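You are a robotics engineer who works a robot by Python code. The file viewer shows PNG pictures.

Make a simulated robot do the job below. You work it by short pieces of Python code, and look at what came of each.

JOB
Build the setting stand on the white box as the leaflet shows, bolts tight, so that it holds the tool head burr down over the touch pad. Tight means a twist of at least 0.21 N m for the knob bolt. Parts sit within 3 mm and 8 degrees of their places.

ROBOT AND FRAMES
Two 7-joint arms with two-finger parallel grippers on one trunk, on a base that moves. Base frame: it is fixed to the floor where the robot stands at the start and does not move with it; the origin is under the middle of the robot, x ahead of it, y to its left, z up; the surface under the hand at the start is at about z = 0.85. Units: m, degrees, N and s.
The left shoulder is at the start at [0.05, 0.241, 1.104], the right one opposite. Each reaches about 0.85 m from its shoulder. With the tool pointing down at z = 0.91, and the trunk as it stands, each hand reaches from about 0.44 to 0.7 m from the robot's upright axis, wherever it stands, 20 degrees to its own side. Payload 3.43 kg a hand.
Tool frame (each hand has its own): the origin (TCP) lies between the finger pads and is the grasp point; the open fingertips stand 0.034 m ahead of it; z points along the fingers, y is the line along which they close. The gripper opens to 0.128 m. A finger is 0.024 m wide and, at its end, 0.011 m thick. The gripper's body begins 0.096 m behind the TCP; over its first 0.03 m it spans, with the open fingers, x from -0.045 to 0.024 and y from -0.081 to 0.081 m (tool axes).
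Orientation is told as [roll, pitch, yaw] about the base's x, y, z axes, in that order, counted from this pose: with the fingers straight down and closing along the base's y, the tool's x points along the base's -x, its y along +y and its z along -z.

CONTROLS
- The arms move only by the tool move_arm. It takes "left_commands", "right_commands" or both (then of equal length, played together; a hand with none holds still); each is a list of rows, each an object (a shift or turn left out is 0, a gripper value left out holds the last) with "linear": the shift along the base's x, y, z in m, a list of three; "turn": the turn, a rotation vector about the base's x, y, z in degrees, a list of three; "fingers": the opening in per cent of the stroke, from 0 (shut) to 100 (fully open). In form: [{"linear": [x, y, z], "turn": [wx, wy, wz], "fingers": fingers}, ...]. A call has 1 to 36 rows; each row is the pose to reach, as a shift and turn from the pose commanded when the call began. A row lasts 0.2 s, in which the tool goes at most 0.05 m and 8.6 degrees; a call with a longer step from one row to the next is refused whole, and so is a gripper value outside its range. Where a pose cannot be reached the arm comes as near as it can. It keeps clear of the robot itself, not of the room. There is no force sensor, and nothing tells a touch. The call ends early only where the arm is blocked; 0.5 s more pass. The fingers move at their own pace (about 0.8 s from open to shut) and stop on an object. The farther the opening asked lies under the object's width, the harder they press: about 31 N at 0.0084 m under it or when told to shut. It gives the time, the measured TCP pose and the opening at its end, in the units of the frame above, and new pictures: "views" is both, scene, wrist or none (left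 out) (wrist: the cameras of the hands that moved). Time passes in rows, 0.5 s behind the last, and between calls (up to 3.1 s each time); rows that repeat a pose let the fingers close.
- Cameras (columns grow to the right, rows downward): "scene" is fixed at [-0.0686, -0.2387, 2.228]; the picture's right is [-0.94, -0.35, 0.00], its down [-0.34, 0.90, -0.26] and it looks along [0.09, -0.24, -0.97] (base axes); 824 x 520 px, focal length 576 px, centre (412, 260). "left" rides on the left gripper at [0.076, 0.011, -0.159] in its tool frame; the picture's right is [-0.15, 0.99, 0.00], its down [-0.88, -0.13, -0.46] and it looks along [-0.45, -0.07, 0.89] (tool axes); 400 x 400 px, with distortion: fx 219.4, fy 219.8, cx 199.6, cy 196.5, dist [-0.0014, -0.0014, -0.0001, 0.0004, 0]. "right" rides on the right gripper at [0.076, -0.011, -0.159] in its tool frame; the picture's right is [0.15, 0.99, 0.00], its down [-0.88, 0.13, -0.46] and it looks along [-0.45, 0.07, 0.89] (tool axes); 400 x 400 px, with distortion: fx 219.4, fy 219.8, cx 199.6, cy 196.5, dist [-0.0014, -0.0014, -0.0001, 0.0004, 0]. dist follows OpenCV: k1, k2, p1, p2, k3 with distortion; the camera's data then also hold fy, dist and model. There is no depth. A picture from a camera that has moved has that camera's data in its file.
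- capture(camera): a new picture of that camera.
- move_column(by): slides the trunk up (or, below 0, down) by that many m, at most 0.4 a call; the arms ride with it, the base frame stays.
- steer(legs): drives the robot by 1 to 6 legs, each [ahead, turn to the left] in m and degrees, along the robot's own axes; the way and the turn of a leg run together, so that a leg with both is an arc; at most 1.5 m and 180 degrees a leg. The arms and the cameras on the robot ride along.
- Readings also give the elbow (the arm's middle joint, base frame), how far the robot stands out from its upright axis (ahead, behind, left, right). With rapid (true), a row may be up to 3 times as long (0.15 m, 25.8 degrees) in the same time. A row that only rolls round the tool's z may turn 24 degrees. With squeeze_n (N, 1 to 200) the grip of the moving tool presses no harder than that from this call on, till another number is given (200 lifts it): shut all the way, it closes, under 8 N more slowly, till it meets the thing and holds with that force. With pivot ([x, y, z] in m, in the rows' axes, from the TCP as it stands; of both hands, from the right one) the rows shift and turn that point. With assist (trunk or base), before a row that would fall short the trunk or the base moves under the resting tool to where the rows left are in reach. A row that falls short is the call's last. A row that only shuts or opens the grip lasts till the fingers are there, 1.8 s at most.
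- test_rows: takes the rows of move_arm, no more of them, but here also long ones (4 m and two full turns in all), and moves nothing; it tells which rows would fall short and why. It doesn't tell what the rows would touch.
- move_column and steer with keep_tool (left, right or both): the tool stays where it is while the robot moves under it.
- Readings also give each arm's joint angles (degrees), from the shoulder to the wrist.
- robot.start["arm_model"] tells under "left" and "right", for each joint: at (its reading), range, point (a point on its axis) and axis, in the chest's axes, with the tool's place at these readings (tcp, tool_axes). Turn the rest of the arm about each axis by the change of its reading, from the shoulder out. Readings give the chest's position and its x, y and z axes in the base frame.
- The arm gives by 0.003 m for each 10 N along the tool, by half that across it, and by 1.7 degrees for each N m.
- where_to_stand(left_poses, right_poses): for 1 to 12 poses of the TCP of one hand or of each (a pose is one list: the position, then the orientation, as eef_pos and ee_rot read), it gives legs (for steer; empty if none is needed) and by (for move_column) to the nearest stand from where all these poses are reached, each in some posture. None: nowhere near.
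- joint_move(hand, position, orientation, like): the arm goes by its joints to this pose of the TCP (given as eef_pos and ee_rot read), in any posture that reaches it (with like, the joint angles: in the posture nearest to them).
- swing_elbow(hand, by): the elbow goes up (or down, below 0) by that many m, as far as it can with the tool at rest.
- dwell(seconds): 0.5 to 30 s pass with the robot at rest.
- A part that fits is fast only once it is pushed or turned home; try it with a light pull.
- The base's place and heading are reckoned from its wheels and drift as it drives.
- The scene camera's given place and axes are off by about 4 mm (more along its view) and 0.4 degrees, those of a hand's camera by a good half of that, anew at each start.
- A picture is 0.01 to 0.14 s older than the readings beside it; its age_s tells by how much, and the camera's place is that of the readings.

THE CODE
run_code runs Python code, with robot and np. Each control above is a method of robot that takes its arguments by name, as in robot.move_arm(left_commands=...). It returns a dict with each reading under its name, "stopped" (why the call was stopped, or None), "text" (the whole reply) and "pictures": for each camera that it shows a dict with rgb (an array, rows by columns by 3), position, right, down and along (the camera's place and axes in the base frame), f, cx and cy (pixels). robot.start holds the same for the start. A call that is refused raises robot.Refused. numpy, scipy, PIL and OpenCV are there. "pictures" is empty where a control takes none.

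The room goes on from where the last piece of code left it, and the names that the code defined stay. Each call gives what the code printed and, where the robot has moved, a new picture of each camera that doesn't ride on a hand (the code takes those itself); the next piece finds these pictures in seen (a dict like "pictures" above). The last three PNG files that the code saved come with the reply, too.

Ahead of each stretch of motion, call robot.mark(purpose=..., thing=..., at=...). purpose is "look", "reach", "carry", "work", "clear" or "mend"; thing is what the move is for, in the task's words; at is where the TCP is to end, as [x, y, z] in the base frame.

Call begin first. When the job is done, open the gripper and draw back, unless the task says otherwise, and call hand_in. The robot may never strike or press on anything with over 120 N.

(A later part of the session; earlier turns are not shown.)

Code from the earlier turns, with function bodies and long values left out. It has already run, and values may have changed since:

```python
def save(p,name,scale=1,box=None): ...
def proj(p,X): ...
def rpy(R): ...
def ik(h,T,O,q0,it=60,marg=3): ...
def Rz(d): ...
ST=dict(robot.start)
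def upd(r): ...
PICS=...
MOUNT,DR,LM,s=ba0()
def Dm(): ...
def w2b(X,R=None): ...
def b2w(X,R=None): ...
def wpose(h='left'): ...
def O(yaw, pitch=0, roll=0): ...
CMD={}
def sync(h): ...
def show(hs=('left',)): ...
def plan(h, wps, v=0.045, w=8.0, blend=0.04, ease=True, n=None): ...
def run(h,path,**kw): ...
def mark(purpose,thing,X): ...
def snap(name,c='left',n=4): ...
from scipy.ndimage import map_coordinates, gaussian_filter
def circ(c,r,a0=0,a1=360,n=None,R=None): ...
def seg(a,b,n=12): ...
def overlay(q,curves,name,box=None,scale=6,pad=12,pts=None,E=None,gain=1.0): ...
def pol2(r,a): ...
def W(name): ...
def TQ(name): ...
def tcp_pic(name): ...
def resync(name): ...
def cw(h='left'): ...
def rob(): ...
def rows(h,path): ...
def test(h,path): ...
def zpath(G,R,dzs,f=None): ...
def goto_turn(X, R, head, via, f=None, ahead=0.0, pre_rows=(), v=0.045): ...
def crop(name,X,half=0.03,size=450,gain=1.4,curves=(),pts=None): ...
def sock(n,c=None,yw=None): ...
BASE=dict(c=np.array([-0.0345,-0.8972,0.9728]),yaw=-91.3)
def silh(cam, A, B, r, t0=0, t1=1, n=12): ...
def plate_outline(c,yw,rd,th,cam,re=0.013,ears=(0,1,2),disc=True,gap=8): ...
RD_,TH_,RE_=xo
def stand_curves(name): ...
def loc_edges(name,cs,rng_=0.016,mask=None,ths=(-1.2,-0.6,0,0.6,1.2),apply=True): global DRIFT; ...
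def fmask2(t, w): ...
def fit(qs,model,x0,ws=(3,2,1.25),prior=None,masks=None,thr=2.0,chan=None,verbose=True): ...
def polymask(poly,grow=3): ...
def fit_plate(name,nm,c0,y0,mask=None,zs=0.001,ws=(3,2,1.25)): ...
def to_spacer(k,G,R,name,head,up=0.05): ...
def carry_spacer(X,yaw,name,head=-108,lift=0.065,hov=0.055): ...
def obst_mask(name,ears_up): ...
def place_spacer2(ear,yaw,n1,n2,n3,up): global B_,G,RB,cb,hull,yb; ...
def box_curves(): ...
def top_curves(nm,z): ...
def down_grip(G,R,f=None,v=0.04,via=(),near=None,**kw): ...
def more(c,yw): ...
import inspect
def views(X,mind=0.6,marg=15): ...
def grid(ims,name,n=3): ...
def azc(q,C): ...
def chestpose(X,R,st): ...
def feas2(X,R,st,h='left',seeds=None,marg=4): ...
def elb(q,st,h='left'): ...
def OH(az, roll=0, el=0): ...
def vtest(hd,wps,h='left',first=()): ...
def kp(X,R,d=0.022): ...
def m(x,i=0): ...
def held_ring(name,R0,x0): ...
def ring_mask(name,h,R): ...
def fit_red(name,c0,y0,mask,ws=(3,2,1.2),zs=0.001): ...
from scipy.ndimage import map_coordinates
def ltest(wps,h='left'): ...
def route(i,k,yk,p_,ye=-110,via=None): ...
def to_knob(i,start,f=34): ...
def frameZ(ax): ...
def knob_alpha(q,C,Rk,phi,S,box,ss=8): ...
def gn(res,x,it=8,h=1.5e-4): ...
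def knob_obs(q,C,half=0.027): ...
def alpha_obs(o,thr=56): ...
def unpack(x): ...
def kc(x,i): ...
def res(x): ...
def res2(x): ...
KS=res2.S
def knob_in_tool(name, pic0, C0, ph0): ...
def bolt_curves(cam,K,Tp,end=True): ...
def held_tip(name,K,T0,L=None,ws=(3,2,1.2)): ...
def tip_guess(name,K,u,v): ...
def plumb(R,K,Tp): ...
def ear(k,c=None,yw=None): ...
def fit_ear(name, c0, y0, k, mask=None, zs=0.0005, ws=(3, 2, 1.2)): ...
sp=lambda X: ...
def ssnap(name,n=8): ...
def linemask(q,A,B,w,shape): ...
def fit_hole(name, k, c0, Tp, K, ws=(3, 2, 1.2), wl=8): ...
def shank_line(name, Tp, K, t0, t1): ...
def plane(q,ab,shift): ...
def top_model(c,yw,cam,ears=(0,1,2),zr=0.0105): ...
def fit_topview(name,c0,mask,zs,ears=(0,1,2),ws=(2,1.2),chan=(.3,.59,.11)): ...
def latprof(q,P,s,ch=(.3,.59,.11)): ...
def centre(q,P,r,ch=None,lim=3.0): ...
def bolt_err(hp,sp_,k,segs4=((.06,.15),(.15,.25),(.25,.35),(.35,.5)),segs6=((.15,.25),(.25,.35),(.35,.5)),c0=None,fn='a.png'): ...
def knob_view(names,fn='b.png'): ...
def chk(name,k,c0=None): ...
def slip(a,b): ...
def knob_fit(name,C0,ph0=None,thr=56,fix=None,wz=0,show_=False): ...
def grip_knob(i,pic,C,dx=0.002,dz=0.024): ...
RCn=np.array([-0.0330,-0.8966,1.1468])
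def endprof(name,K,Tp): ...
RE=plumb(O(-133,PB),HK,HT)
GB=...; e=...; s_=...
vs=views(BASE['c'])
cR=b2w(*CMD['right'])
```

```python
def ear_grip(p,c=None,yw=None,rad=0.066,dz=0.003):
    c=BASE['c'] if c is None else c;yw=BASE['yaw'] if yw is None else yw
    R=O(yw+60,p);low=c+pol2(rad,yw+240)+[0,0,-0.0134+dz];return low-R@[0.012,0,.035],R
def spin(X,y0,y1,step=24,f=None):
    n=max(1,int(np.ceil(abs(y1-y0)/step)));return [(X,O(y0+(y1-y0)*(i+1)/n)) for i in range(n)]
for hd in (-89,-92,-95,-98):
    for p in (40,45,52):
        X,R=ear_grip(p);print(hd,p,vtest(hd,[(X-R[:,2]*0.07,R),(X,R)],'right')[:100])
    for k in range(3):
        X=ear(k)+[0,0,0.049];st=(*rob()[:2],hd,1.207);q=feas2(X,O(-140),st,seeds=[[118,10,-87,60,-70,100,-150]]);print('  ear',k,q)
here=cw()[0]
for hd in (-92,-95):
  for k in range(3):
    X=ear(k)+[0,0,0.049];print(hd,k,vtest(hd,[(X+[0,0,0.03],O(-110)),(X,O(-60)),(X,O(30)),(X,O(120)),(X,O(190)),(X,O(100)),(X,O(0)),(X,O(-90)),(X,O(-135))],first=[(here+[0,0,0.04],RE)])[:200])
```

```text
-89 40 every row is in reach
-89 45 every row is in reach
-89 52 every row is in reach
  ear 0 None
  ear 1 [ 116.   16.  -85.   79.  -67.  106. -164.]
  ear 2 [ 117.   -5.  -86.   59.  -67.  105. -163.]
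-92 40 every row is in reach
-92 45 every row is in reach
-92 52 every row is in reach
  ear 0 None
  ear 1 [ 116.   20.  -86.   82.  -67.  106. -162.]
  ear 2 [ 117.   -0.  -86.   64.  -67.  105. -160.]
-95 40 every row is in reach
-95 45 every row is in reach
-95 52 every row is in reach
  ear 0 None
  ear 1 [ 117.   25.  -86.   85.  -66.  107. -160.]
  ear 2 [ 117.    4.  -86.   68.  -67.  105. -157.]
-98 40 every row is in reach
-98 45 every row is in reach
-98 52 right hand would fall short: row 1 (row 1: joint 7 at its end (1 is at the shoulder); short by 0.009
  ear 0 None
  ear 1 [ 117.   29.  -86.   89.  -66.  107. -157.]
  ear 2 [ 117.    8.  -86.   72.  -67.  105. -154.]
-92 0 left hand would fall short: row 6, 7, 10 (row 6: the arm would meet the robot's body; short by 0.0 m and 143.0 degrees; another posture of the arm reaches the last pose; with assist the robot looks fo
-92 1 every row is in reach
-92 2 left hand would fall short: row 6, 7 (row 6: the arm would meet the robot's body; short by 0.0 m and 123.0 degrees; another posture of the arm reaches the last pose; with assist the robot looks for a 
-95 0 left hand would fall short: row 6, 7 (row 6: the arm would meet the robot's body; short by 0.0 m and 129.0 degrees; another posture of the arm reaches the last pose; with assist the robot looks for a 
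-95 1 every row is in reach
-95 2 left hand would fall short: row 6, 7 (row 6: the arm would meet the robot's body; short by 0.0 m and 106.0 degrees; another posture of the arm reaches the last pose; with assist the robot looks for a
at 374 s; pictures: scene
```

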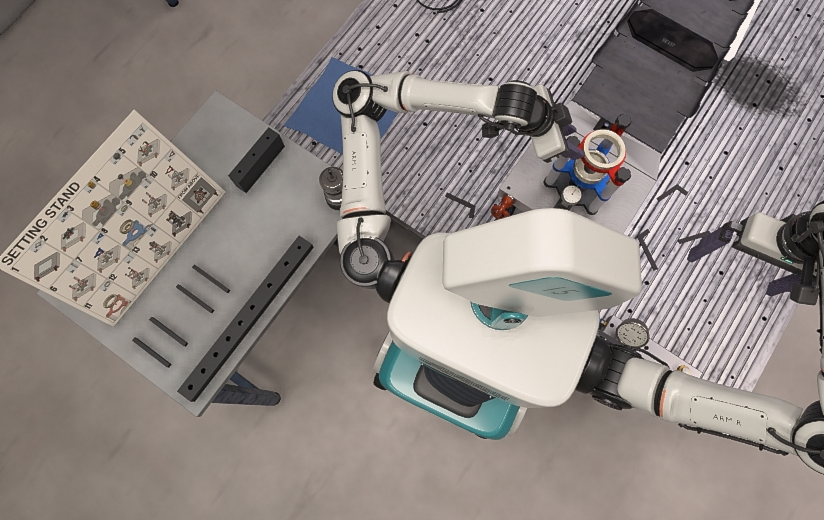

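```python
here=cw()[0];XH=ear(1)+[0,0,0.082];mark('reach','knob bolt',ear(1)+[0,0,0.05])
ok=goto_turn(XH,O(-100),-95.0,via=[(here+[0.012,0.012,0.03],O(-125,30),32)],f=32)
snap('T1',n=6);show(('left','right'));save(W('T1'),'a.png',2.5)
```

```text
every row is in reach
taken [ -0.036  -0.414 -95.004] t 378.3
stopped None t 378.3 robot [-0.1113, -0.4063, -105.5] chest z 1.2061
left w [ 0.0259 -0.8648  1.2273] rpy [  0.1   0.2 -99.6] open 0.0414 q [123.0, 23.0, -89.9, 80.4, -61.2, 107.3, -122.7] elbow [ 0.283 -0.738  1.365] cmd-meas mm [0. 0. 0.]
right w [-0.3967 -0.6652  1.3072] rpy [  0.   -0.1 -94.9] open 0.1279 q [1.4, 127.0, 40.3, 100.2, -40.7, 114.9, -144.7] elbow [-0.52  -0.431  1.403] cmd-meas mm [0. 0. 0.]
at 378 s; pictures: scene, a.png
```

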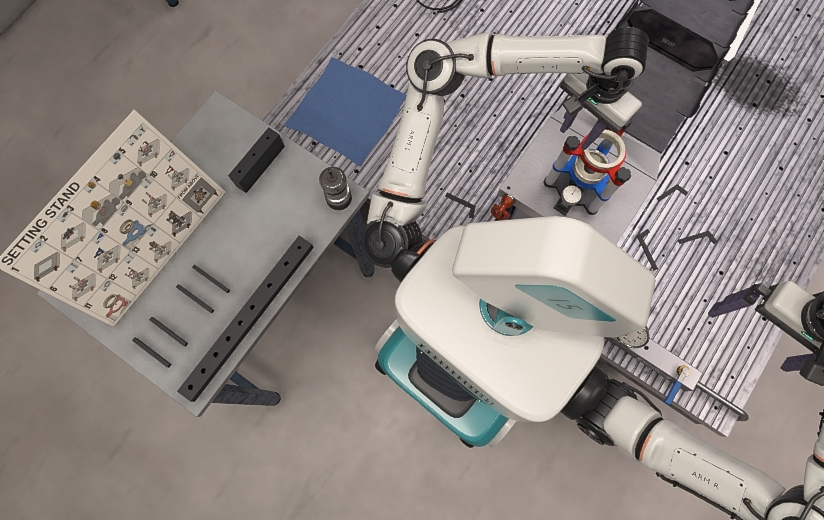

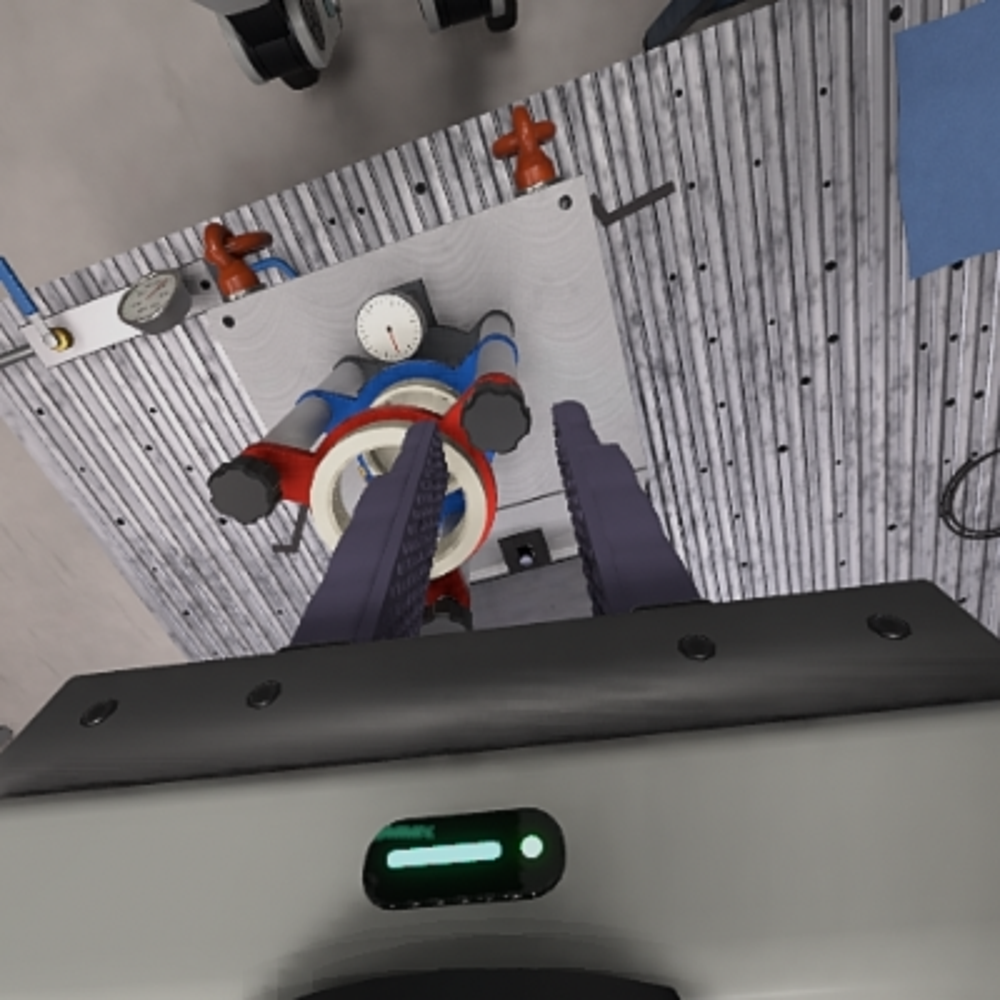

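```python
cs=box_curves()+[circ(sock('dial')+[0,0,.0558],.02,n=40)]
good=loc_edges('T1',cs,0.012)
q=W('T1');mk=fmask2(TQ('T1'),PICS['T1']['width'])
def fit_ring(name,c0,zs=0.002,ws=(3,2,1.2)):
    q=W(name);mk=fmask2(TQ(name),PICS[name]['width']);a=azc(q,c0)
    m=lambda x,i=0:[circ(np.array(x)+[0,0,.0105],.0419,n=120)]
    x=fit(q,m,c0,ws=ws,masks=[mk],prior=[1,1,zs],thr=8,chan=(0,.5,.5));fit_ring.curves=m(x);return x
def knob_curve(C,ph,S=None,z=-0.0024,n=72):
    S=KS;th=np.radians(np.arange(0,360,360/n));f=lambda t:(S['Ri']+(S['Ro']-S['Ri'])*np.clip(0.5+S['w']+0.9*np.cos(6*(t-ph)),0,1))[:,None]*np.stack([np.cos(t),np.sin(t),0*t],1)
    Tn=f(th+.03)-f(th-.03);return C+f(th)+[0,0,z],Tn/np.linalg.norm(Tn,axis=1,keepdims=True)
cr=fit_ring('T1',RCn);print(cr)
overlay(q,cs+fit_ring.curves+plate_outline(BASE['c'],BASE['yaw'],RD_,TH_,q['position'],RE_),'a.png',box=(70,60,270,260),scale=5,gain=1.4,pts=[ear(k,cr)+[0,0,.0248] for k in range(3)])
crop('T1',ear(1,cr)+[0,0,.02],0.025,700,2.0).save('b.png')
```

```text
fit [-0.      0.0002 -0.0003] n 84 med px 0.18
runner-up 0.65 good True robot [ -0.037  -0.414 -94.84 ]
fit [-0.0331 -0.8967  1.1469] n 69 med px 0.08
[-0.0331 -0.8967  1.1469]
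at 378 s; pictures: a.png, b.png
```

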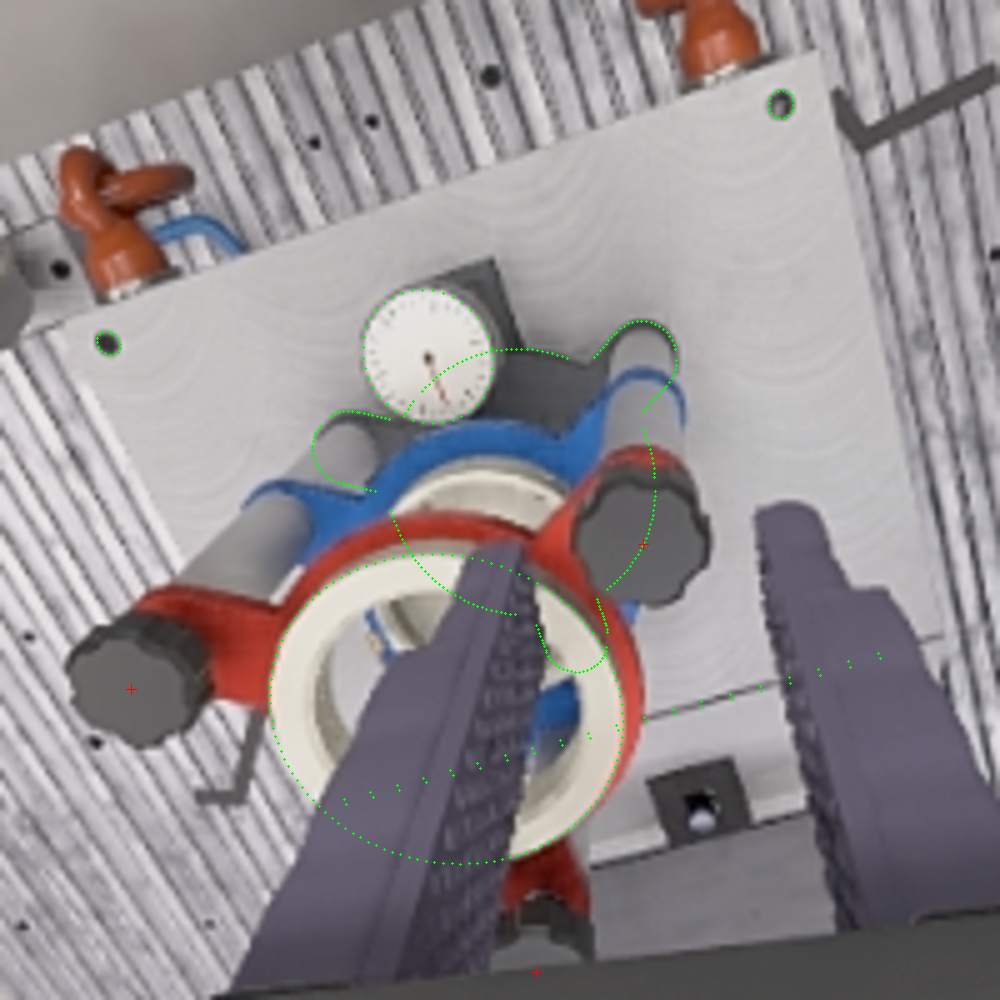

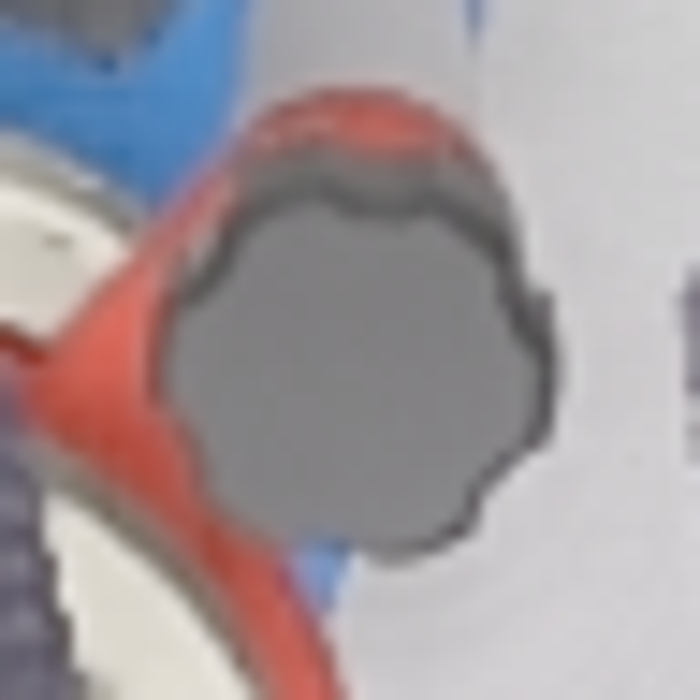

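```python
def knob_top(name,C0,zs=0.0005,ws=(2,1.2)):
    q=W(name);mk=fmask2(TQ(name),PICS[name]['width']);best=None;a=np.radians(azc(q,C0))
    for ph in np.radians([0,15,30,45]):
        def m(x,i=0):
            P,Tn=knob_curve(np.array(x[:3]),x[3]*100,z=-0.0015);d=P-x[:3];near=np.clip(np.cos(np.arctan2(d[:,1],d[:,0])-a)*2,0,1)
            P=P-np.outer(near,[0,0,-.0015])-d*[1,1,0]*((0.0004+0.0009*near)/0.015)[:,None];return [(P,Tn)]
        x=fit(q,m,[*C0,ph/100],ws=ws,masks=[mk],prior=[1,1,zs,1],thr=3,verbose=False)
        if best is None or fit.res/fit.n<best[0]: best=(fit.res/fit.n,x,m(x),fit.res,fit.n)
    x=best[1];knob_top.curves=best[2];print(name,'knob top',x[:3].round(4),'phase',round(x[3]*5730%60,1),'res',round(best[3],2),best[4]);return x[:3],x[3]*5730%60
K1,ph=knob_top('T1',ear(1,cr)+[0,0,.0248]);crop('T1',K1,0.025,600,2.0,knob_top.curves).save('b.png')
def run2(pl,pr,**kw):
    n=max(len(pl),len(pr));pl=pl+[pl[-1]]*(n-len(pl));pr=pr+[pr[-1]]*(n-len(pr));a=dict(left_commands=rows('left',pl),right_commands=rows('right',pr))
    t=robot.test_rows(**a)['text'];print(t)
    if not t.startswith('every'): return False
    r=upd(robot.move_arm(**a,**kw));CMD['left']=pl[-1][:2];CMD['right']=pr[-1][:2]
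    if r['stopped']: print('STOPPED',r['text']);sync('left');sync('right');return False
    return True
def roll(deg,f=None,h='left',step=23.5,ease=False):
    # pure roll about the tool's z; deg>0 is anticlockwise seen from above
    p,R=CMD[h];n=max(1,int(np.ceil(abs(deg)/step)));return [(p,R@Rz(-deg*(i+1)/n),f) for i in range(n)]
GRr,RRr=ear_grip(45);robot.mark(purpose='reach',thing='base',at=[float(v) for v in w2b(GRr)])
pr=plan('right',[(GRr-RRr[:,2]*0.10,RRr,38),(GRr-RRr[:,2]*0.045,RRr,38)],blend=0.05,w=8.3)
resync('T1');print(len(pr),run2(roll(277),pr))
snap('T2',n=6);snap('T2r','right',n=10);show(('left','right'))
qr=W('T2r');overlay(qr,plate_outline(BASE['c'],BASE['yaw'],RD_,TH_,qr['position'],RE_)+box_curves(),'a.png',box=(50,20,350,320),scale=3.4,gain=1.2)
```

```text
T1 knob top [ 0.0257 -0.8647  1.1717] phase 36.0 res 0.14 68
every row is in reach
12 True
stopped None t 381.1 robot [-0.1113, -0.4063, -105.5] chest z 1.2056
left w [ 0.026  -0.8654  1.2275] rpy [  0.1  -0.1 131.6] open 0.0414 q [145.7, 16.2, -125.5, 80.3, -36.2, 89.8, 92.8] elbow [ 0.252 -0.667  1.45 ] cmd-meas mm [1.5 1.5 0.2]
right w [-0.1681 -0.8167  1.0681] rpy [  0.9 -43.8 -33.8] open 0.0483 q [-64.9, 118.1, 69.0, 131.1, -84.9, 40.0, -172.4] elbow [-0.558 -0.569  1.268] cmd-meas mm [ 36.1 -21.2 -40.6]
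at 381 s; pictures: scene, b.png, a.png
```

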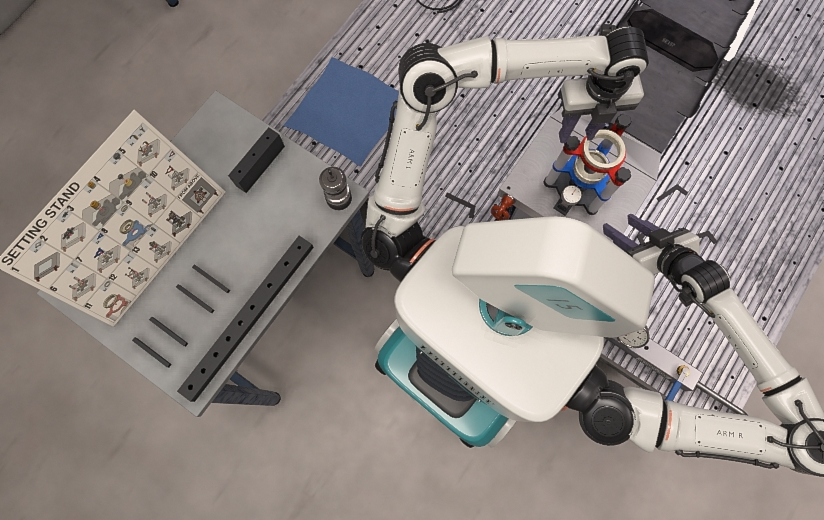

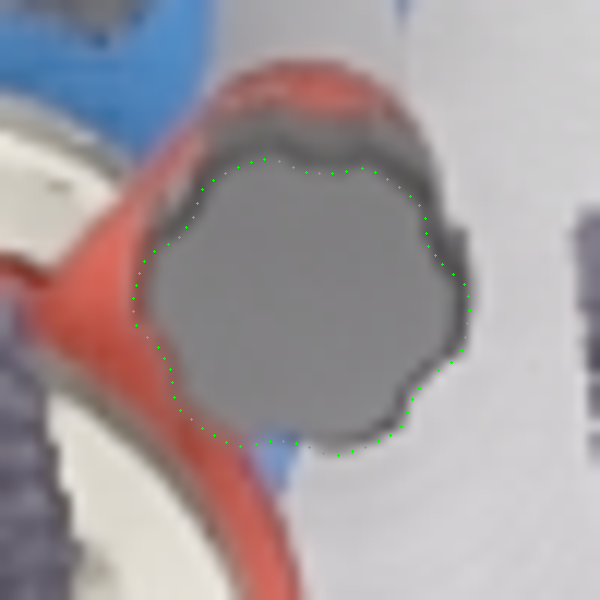

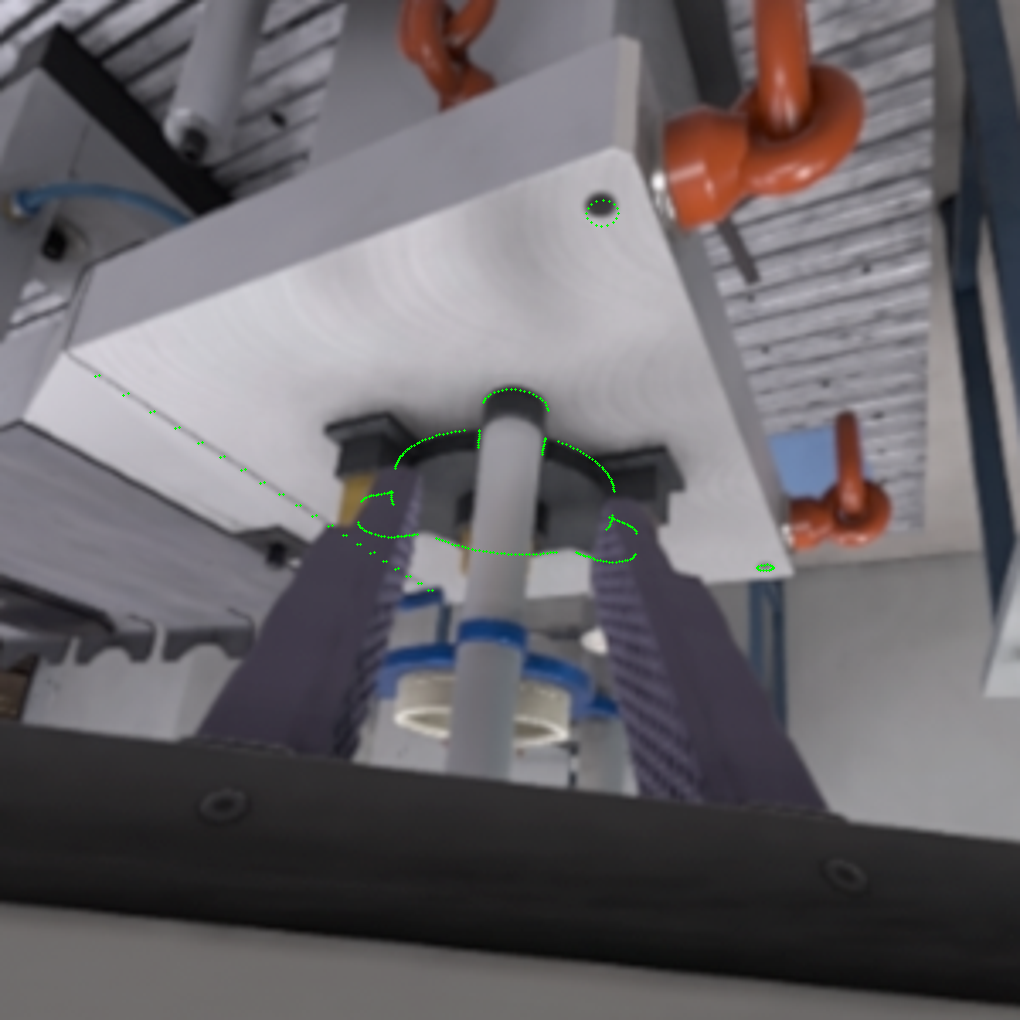

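```python
print(ST['text'][:900]);sync('left');sync('right')
for p in (30,35,40,45,55):
    for dy in (0,-4,4):
        X,R=ear_grip(p);R=Rz(dy)@R
        pr=plan('right',[(X-R[:,2]*0.045,R)],w=8.3)+[(*w2b(X-R[:,2]*d,R),None) for d in (0.02,0)]
        print(p,dy,robot.test_rows(right_commands=rows('right',pr))['text'][:150])
st=(*rob(),ST['chest position'][2])
for p in (30,35,40,45,55):
    X,R=ear_grip(p);qq,e=ik('right',*chestpose(X,R,st),ST['right_joint angles'],marg=2);print(p,qq.round(0),round(e,4),elb(qq,st,'right'))
```

```text
time_s: 381.1
left_eef_pos: [-0.1331, -0.8615, 1.2275]
left_ee_rot: [0.1, -0.1, 120.9]
left_width: 0.0414
left_joint angles: [145.7, 16.2, -125.5, 80.3, -36.2, 89.8, 92.8]
left_elbow: [0.1256, -0.7086, 1.4505]
right_eef_pos: [-0.3148, -0.7778, 1.0681]
right_ee_rot: [0.9, -43.8, -44.5]
right_width: 0.0483
right_joint angles: [-64.9, 118.1, 69.0, 131.1, -84.9, 40.0, -172.4]
right_elbow: [-0.6522, -0.4623, 1.2682]
right hand out of reach, approached as far as the arm can: row 10 (row 10: joint 1, 7 at its end (1 is at the shoulder); short by 0.007 m and 2.0 degrees)
left joints allow a turn about the tool's z of: [280.0, -90.0]
right joints allow a turn about the tool's z of: [360.0, 0.0]
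trunk travel left (down, up): [-0.378, 0.023]
robot x, y, heading: [-0.1113, -0.4063, -105.5]
stands out: [0.53, 0.28, 0.385, 0.57]
chest position: [-0.1111, -0.4042, 1.2056]
chest axes: [[-0.2683, -0.9633
30 0 right hand would fall short: row 5 (row 5: joint 1, 2 at its end (1 is at the shoulder); short by 0.006 m and 0.0 degrees; another posture of the arm 
30 -4 right hand would fall short: row 5 (row 5: joint 1, 2 at its end (1 is at the shoulder); short by 0.007 m and 0.0 degrees; another posture of the arm 
30 4 right hand would fall short: row 3, 5 (row 3: joint 1, 7 at its end (1 is at the shoulder); short by 0.006 m and 2.0 degrees; another posture of the a
35 0 every row is in reach
35 -4 every row is in reach
35 4 right hand would fall short: row 2 (row 2: joint 1, 7 at its end (1 is at the shoulder); short by 0.01 m and 2.0 degrees; another posture of the arm r
40 0 every row is in reach
40 -4 every row is in reach
40 4 right hand would fall short: row 2 (row 2: joint 1, 7 at its end (1 is at the shoulder); short by 0.019 m and 3.0 degrees; another posture of the arm 
45 0 every row is in reach
45 -4 every row is in reach
45 4 right hand would fall short: row 2 (row 2: joint 1, 7 at its end (1 is at the shoulder); short by 0.028 m and 4.0 degrees; another posture of the arm 
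55 0 every row is in reach
55 -4 every row is in reach
55 4 right hand would fall short: row 2, 3 (row 2: joint 1, 7 at its end (1 is at the shoulder); short by 0.03 m and 7.0 degrees; another posture of the ar
30 [ -64.  145.   60.  116.  -84.   38. -165.] 0.0131 [-0.46 -0.67  1.31]
35 [ -64.  145.   57.  118.  -89.   32. -162.] 0.0001 [-0.47 -0.67  1.31]
40 [ -64.  142.   54.  120.  -97.   25. -158.] 0.0 [-0.48 -0.66  1.31]
45 [ -64.  140.   51.  122. -107.   19. -151.] 0.0 [-0.49 -0.65  1.3 ]
55 [ -64.  137.   43.  125. -162.    9. -102.] 0.0032 [-0.5  -0.64  1.3 ]
at 381 s; pictures: scene
```

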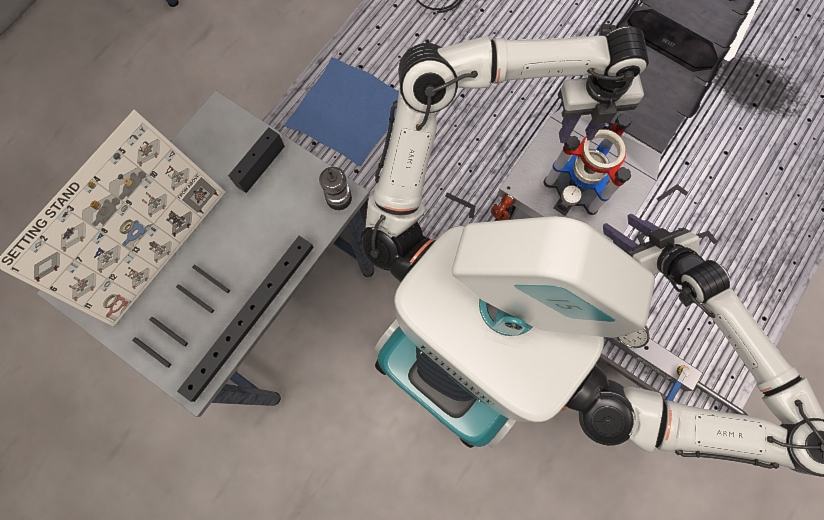

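```python
def short(r):
    l=[x for x in r['text'].split('\n') if 'out of reach' in x or 'blocked' in x]
    if l or r['stopped']: print('SHORT',r['stopped'],l);sync('left');sync('right');return True
    return False
def run(h,path,**kw):
    while path:
        ch,path=path[:36],path[36:]
        r=upd(robot.move_arm(**{h+'_commands':rows(h,ch)},**kw));CMD[h]=(ch[-1][0],ch[-1][1])
        if short(r): return False
    return True
def run2(pl,pr,**kw):
    n=max(len(pl),len(pr));pl=pl+[pl[-1]]*(n-len(pl));pr=pr+[pr[-1]]*(n-len(pr));a=dict(left_commands=rows('left',pl),right_commands=rows('right',pr))
    t=robot.test_rows(**a)['text'];print(t)
    if not t.startswith('every'): return False
    r=upd(robot.move_arm(**a,**kw));CMD['left']=pl[-1][:2];CMD['right']=pr[-1][:2];return not short(r)
def allow(): print([x for x in ST['text'].split('\n') if 'allow' in x])
GRr,RRr=ear_grip(43)
pr=plan('right',[(GRr-RRr[:,2]*0.065,Rz(-1.5)@RRr),(GRr-RRr[:,2]*0.032,RRr)],blend=0.0,v=0.025)
print(len(pr),run2(roll(55),pr));allow()
snap('T3',n=6);snap('T3r','right',n=12);show(('left','right'))
qr=W('T3r');overlay(qr,plate_outline(BASE['c'],BASE['yaw'],RD_,TH_,qr['position'],RE_,ears=(2,))+box_curves(),'a.png',box=(120,90,280,250),scale=6.5,gain=1.3)
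```

```text
every row is in reach
4 True
["left joints allow a turn about the tool's z of: [340.0, -30.0]", "right joints allow a turn about the tool's z of: [330.0, -10.0]"]
stopped None t 382.4 robot [-0.1113, -0.4063, -105.5] chest z 1.206
left w [ 0.0258 -0.8652  1.2268] rpy [  -0.2   -0.2 -173.3] open 0.0414 q [146.4, 15.8, -126.8, 80.5, -35.1, 89.1, 147.2] elbow [ 0.252 -0.668  1.454] cmd-meas mm [ 0.1 -0.2  0.7]
right w [-0.1215 -0.8447  1.0208] rpy [  0.  -42.7 -31.2] open 0.0483 q [-63.0, 134.4, 56.3, 124.5, -94.2, 26.7, -162.7] elbow [-0.507 -0.631  1.305] cmd-meas mm [-1.   1.  -1.2]
at 382 s; pictures: scene, a.png
```

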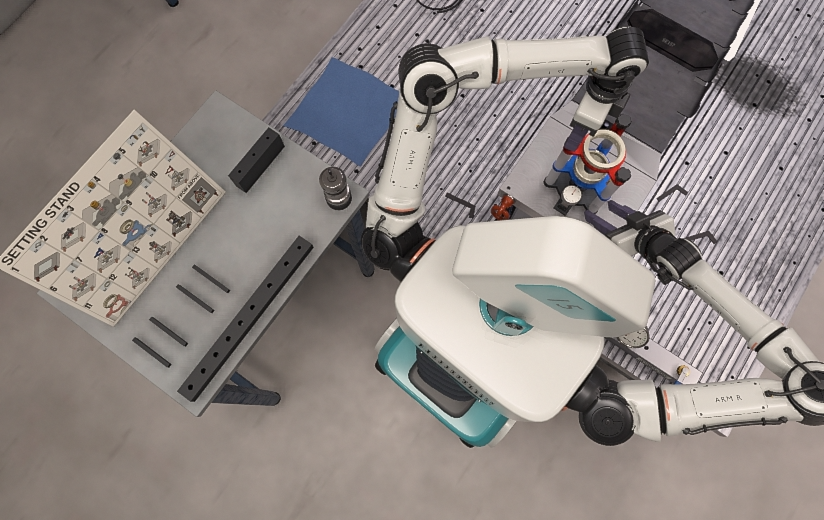

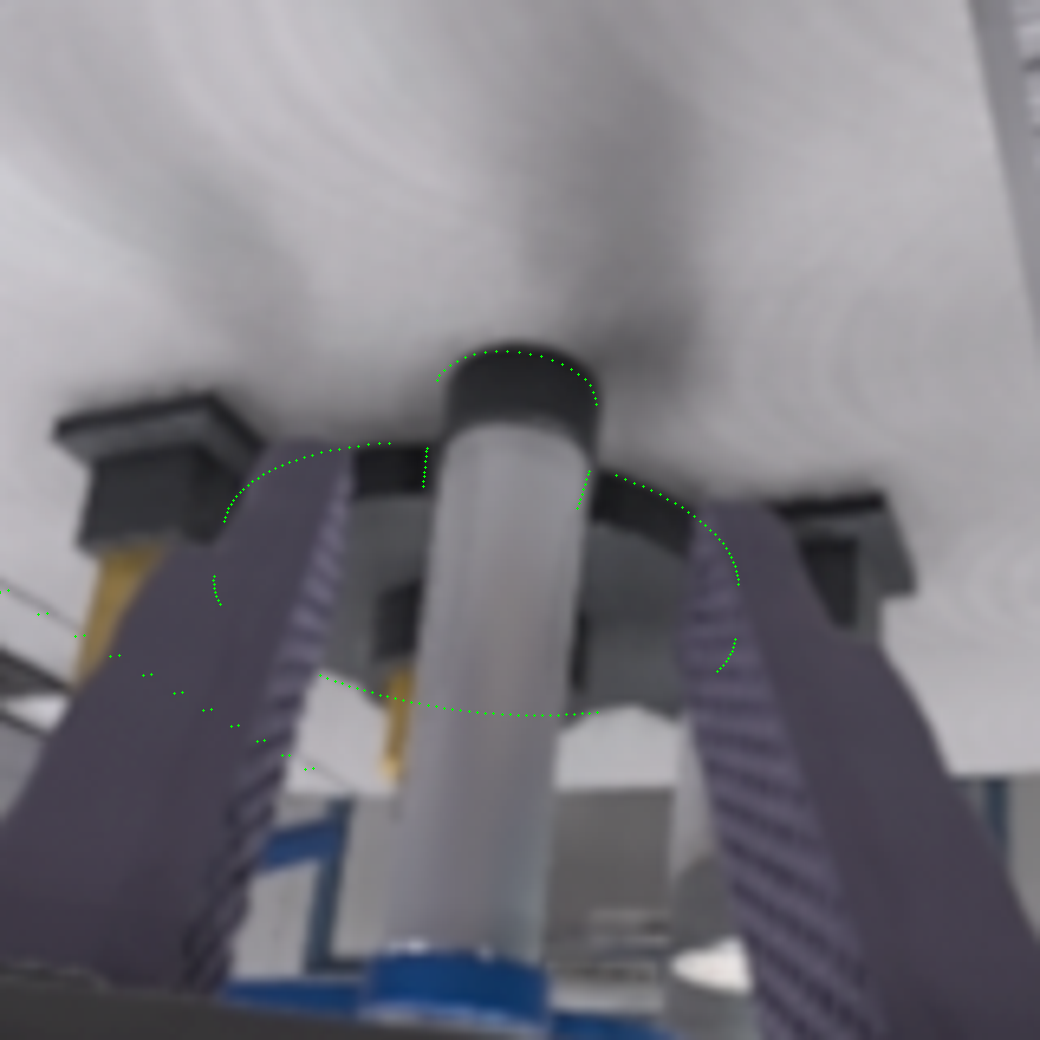

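```python
pT,RT=b2w(*PICS['T3r']['tcp']);w=PICS['T3r']['width'];print(pT,rpy(RT))
tips=np.array([pT+RT@[0.011,s*w/2,0.034] for s in (-1,1)]);print(proj(qr,tips))
a=azc(qr,BASE['c']);E2=BASE['c']+pol2(.068,BASE['yaw']+240)
def m(x,i=0):
    X=E2+x[:3];cam=qr['position']
    return silh(cam,X-[0,0,.012],X,.01285,0.15,0.85,6)+silh(cam,X,X+[0,0,.08],.0107,0.03,0.35,12)+[circ(X,.0107,a-50,a+50,n=10),circ(X-[0,0,.0125],.01285,a-50,a+50,n=10)]
x=fit(qr,m,[0,0,0],ws=(3,2,1.5),prior=[.002,.002,.002],thr=1.5);print('ear shift',x*1e3,'along y tool',(x@RT[:,1])*1e3)
def mf(x,i=0): return [seg(pT+RT@[0.012,x[0]+s*(w/2+x[1]),0.031],pT+RT@[0.012,x[0]+s*(w/2+x[1]),0.018],8) for s in (-1,1)]
overlay(qr,m(x)+mf([0,0]),'a.png',box=(160,130,240,210),scale=13,gain=1.8,pts=tips)
```

```text
[-0.1215 -0.8447  1.0208] [  0.     -42.7    -31.2399]
[[171.8691 161.977 ]
 [224.1801 169.3757]]
fit [-0.0014  0.0018  0.0011] n 55 med px 0.25
ear shift [-1.3593  1.7669  1.0929] along y tool 0.8057143346087658
at 382 s; pictures: a.png
```

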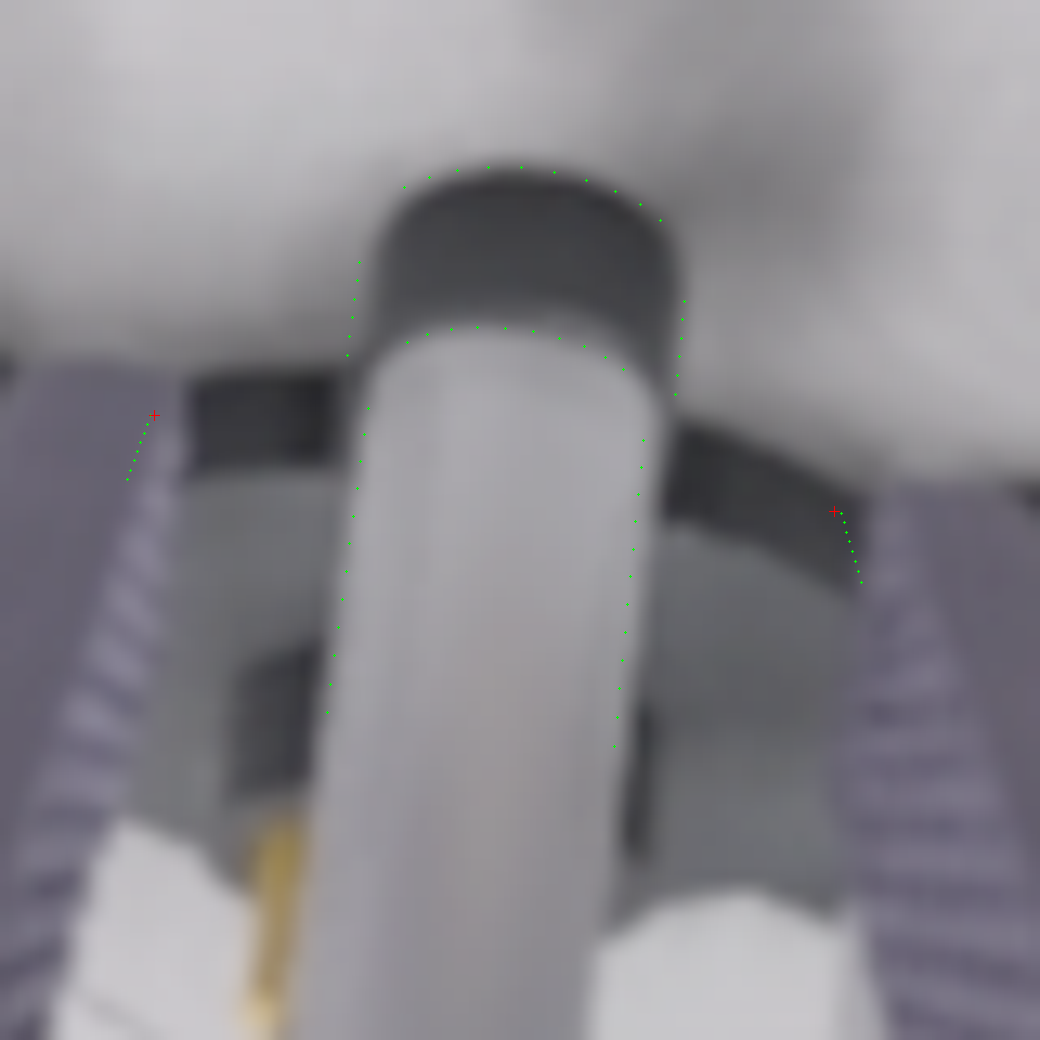

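```python
tL=TQ('T3');wL=PICS['T3']['width'];tipsL=np.array([[0.011,s*wL/2,0.034] for s in (-1,1)])
overlay(tL,[],'b.png',box=(160,130,240,210),scale=13,gain=1.8,pts=tipsL)
g=qr['rgb'].astype(float);yv=RT[:,1];s=np.arange(-32,32.01,.25)*1e-3
def prof(X,ch): return map_coordinates(g@np.array(ch,float),(proj(qr,X+np.outer(s,yv))-0.5)[:,::-1].T,order=3)
def two_edges(P,r,ch):
    pr=np.mean([prof(X,ch) for X in P],0);G=gaussian_filter(abs(np.gradient(pr)),2);return [round(float(s[np.argmax(G*(abs(s-k*r)<0.004))]*1e3),2) for k in (-1,1)]
print('ear in tool y mm',(E2-pT)@yv*1e3)
print('ear sides',two_edges([E2+[0,0,-z] for z in (.005,.007,.009)],.0128,(1,1,1)))
print('spacer foot',two_edges([E2+[0,0,z] for z in (.004,.008,.012)],.0107,(1,1,1)),'higher',two_edges([E2+[0,0,z] for z in (.018,.022,.026)],.0107,(1,1,1)))
for xx in (0.009,0.0,-0.006): print('fingers',xx,two_edges([pT+RT@[xx,0,0.034]],w/2,(1,1,1)),two_edges([pT+RT@[xx,0,0.034]],w/2,(0,-1,1)))
```

```text
ear in tool y mm 0.2901424562182558
ear sides [-11.0, 13.75]
spacer foot [-10.25, 12.75] higher [-10.0, 12.75]
fingers 0.009 [-21.75, 27.0] [-21.75, 27.5]
fingers 0.0 [-25.5, 27.5] [-22.25, 28.0]
fingers -0.006 [-27.25, 28.0] [-22.0, 27.5]
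at 382 s; pictures: b.png
```

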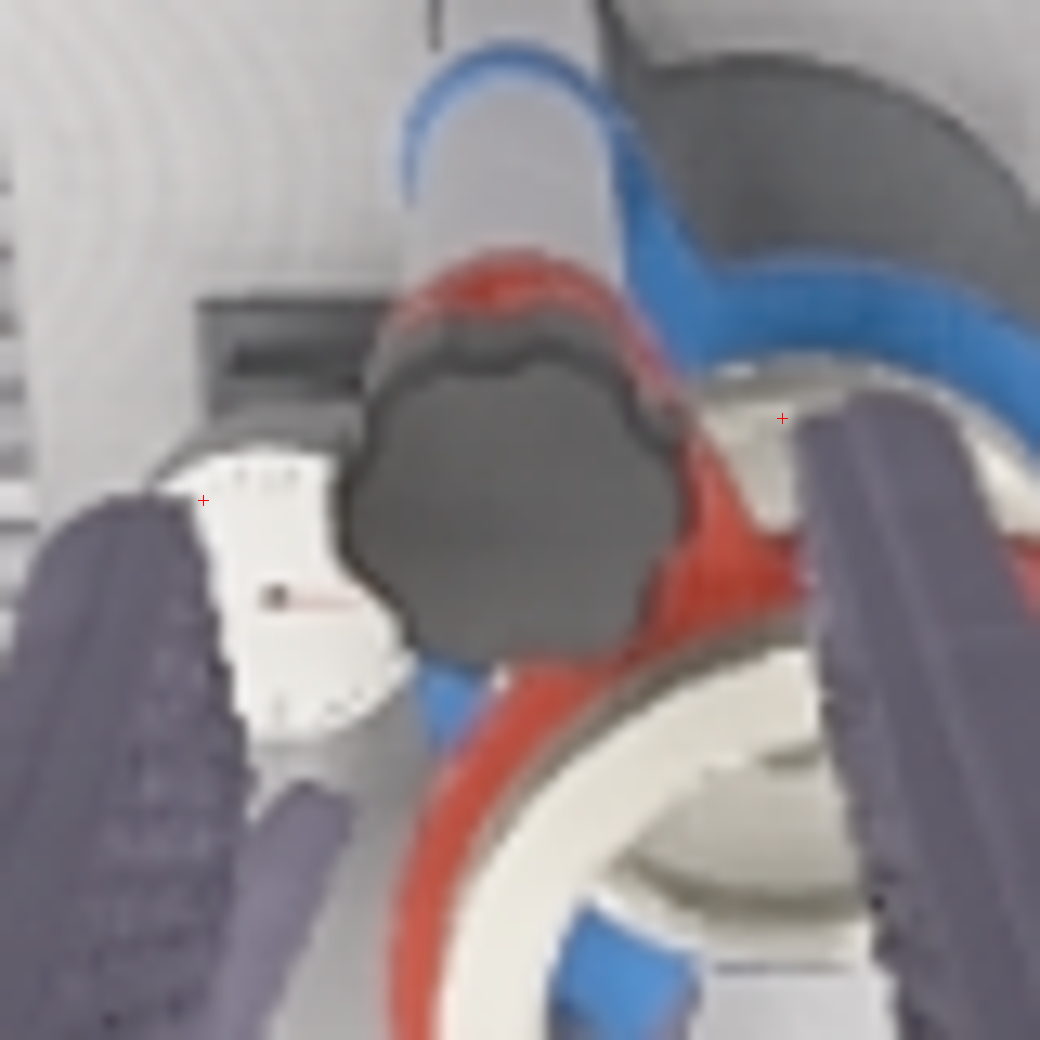

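```python
CMD['right']=w2b(pT,RT)
GRr,RRr=ear_grip(43,rad=0.0645,dz=0.0032);GRr=GRr-RRr[:,1]*0.0013
robot.mark(purpose='reach',thing='base',at=[float(v) for v in w2b(GRr)])
pr=[(*w2b(GRr-RRr[:,2]*d,RRr),29) for d in (0.018,0.006,0.0)]
print(test('right',pr) and run('right',pr));snap('T4r','right',n=12);show(('right',))
qr=W('T4r');pT,RT=b2w(*PICS['T4r']['tcp']);w=PICS['T4r']['width'];g=qr['rgb'].astype(float);yv=RT[:,1]
print('ear in tool y mm',(E2-pT)@yv*1e3,'ear sides',two_edges([E2+[0,0,-z] for z in (.005,.007,.009)],.0128,(1,1,1)),'spacer',two_edges([E2+[0,0,z] for z in (.008,.012,.016)],.0107,(1,1,1)),'fingers',two_edges([pT+RT@[0.006,0,0.034]],w/2,(0,-1,1)))
overlay(qr,[],'a.png',box=(150,125,250,225),scale=10,gain=1.8)
```

```text
every row is in reach
True
stopped None t 383.5 robot [-0.1113, -0.4063, -105.5] chest z 1.2065
right w [-0.1037 -0.8557  0.9954] rpy [ -0.1 -43.1 -31.1] open 0.0373 q [-62.2, 142.6, 49.5, 121.3, -104.0, 18.7, -151.1] elbow [-0.475 -0.659  1.312] cmd-meas mm [ 0.6 -1.3  1. ]
ear in tool y mm 0.5220792431780449 ear sides [-11.25, 12.75] spacer [-10.25, 11.75] fingers [-17.25, 21.25]
at 383 s; pictures: scene, a.png
```

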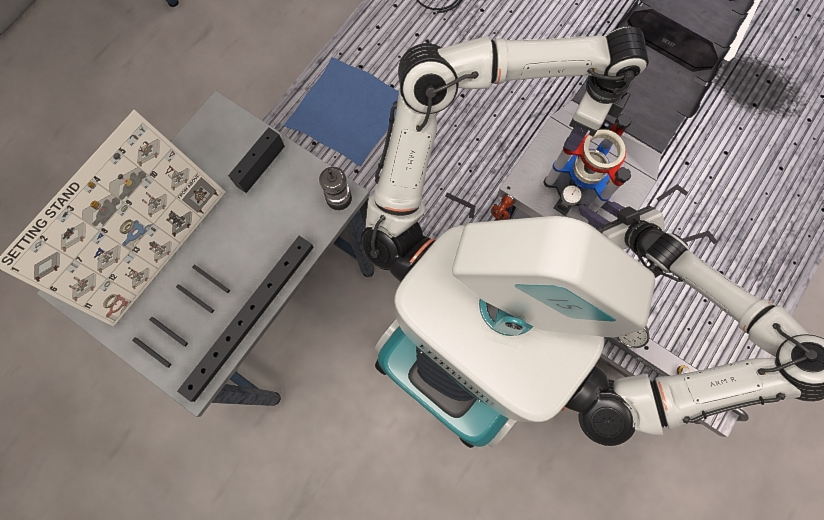

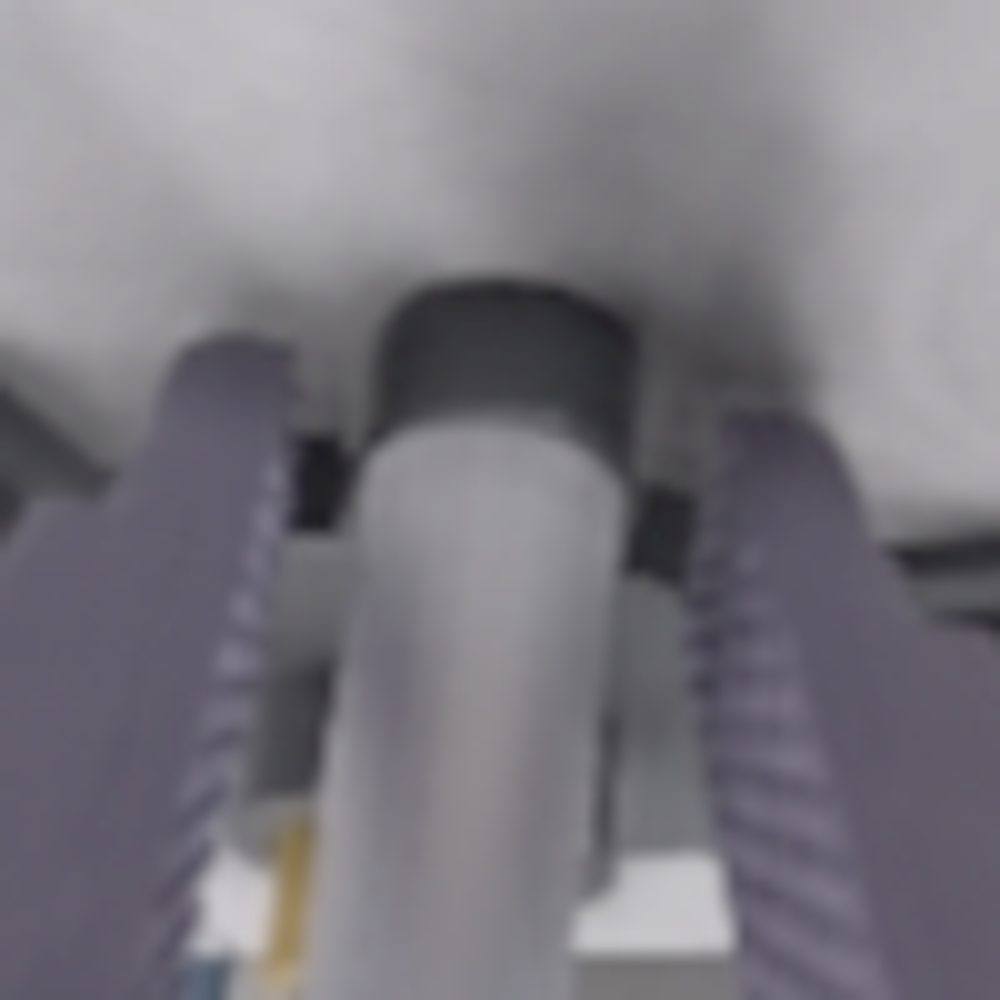

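```python
GRr=GRr-RRr[:,1]*0.0006;robot.mark(purpose='work',thing='base',at=[float(v) for v in w2b(GRr)])
print(run('right',[(*w2b(GRr,RRr),29),(*w2b(GRr,RRr),0)],squeeze_n=7.5));show(('right',));snap('T5',n=6)
for k in ('T1','T2','T3','T5'):
    K,ph=knob_top(k,K1);p,R=tcp_pic(k);print('   knob in tool',(R.T@(K-p)*1e3).round(2),'world',((K-p)*1e3).round(2),rpy(R).round(1))
grid([crop(k,K1,0.13,700,1.3) for k in ('T3','T5')],'a.png',2)
```

```text
True
stopped None t 385.0 robot [-0.1113, -0.4063, -105.5] chest z 1.2065
right w [-0.1042 -0.8566  0.9961] rpy [ -0.1 -43.1 -31.1] open 0.0259 q [-61.9, 142.6, 49.3, 121.3, -103.2, 18.5, -151.8] elbow [-0.478 -0.661  1.315] cmd-meas mm [ 0.7 -0.9  0.3]
T1 knob top [ 0.0257 -0.8647  1.1717] phase 36.0 res 0.14 68
   knob in tool [-1.33 -1.61 56.01] world [ -1.75  -0.91 -56.02] [  0.    0.2 -99.4]
T2 knob top [ 0.0251 -0.8646  1.1714] phase 35.1 res 0.23 69
   knob in tool [-2.78  1.19 57.28] world [ -2.73   1.33 -57.28] [ -0.   -0.  131.5]
T3 knob top [ 0.0256 -0.8638  1.1715] phase 33.8 res 0.21 68
   knob in tool [-2.28 -0.68 56.62] world [ -2.56   0.58 -56.61] [  -0.2   -0.2 -173.3]
T5 knob top [ 0.0255 -0.864   1.1717] phase 34.6 res 0.17 66
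   knob in tool [-2.45 -0.33 57.  ] world [ -2.73   0.2  -56.99] [  -0.2   -0.2 -173.4]
at 385 s; pictures: scene, a.png
```

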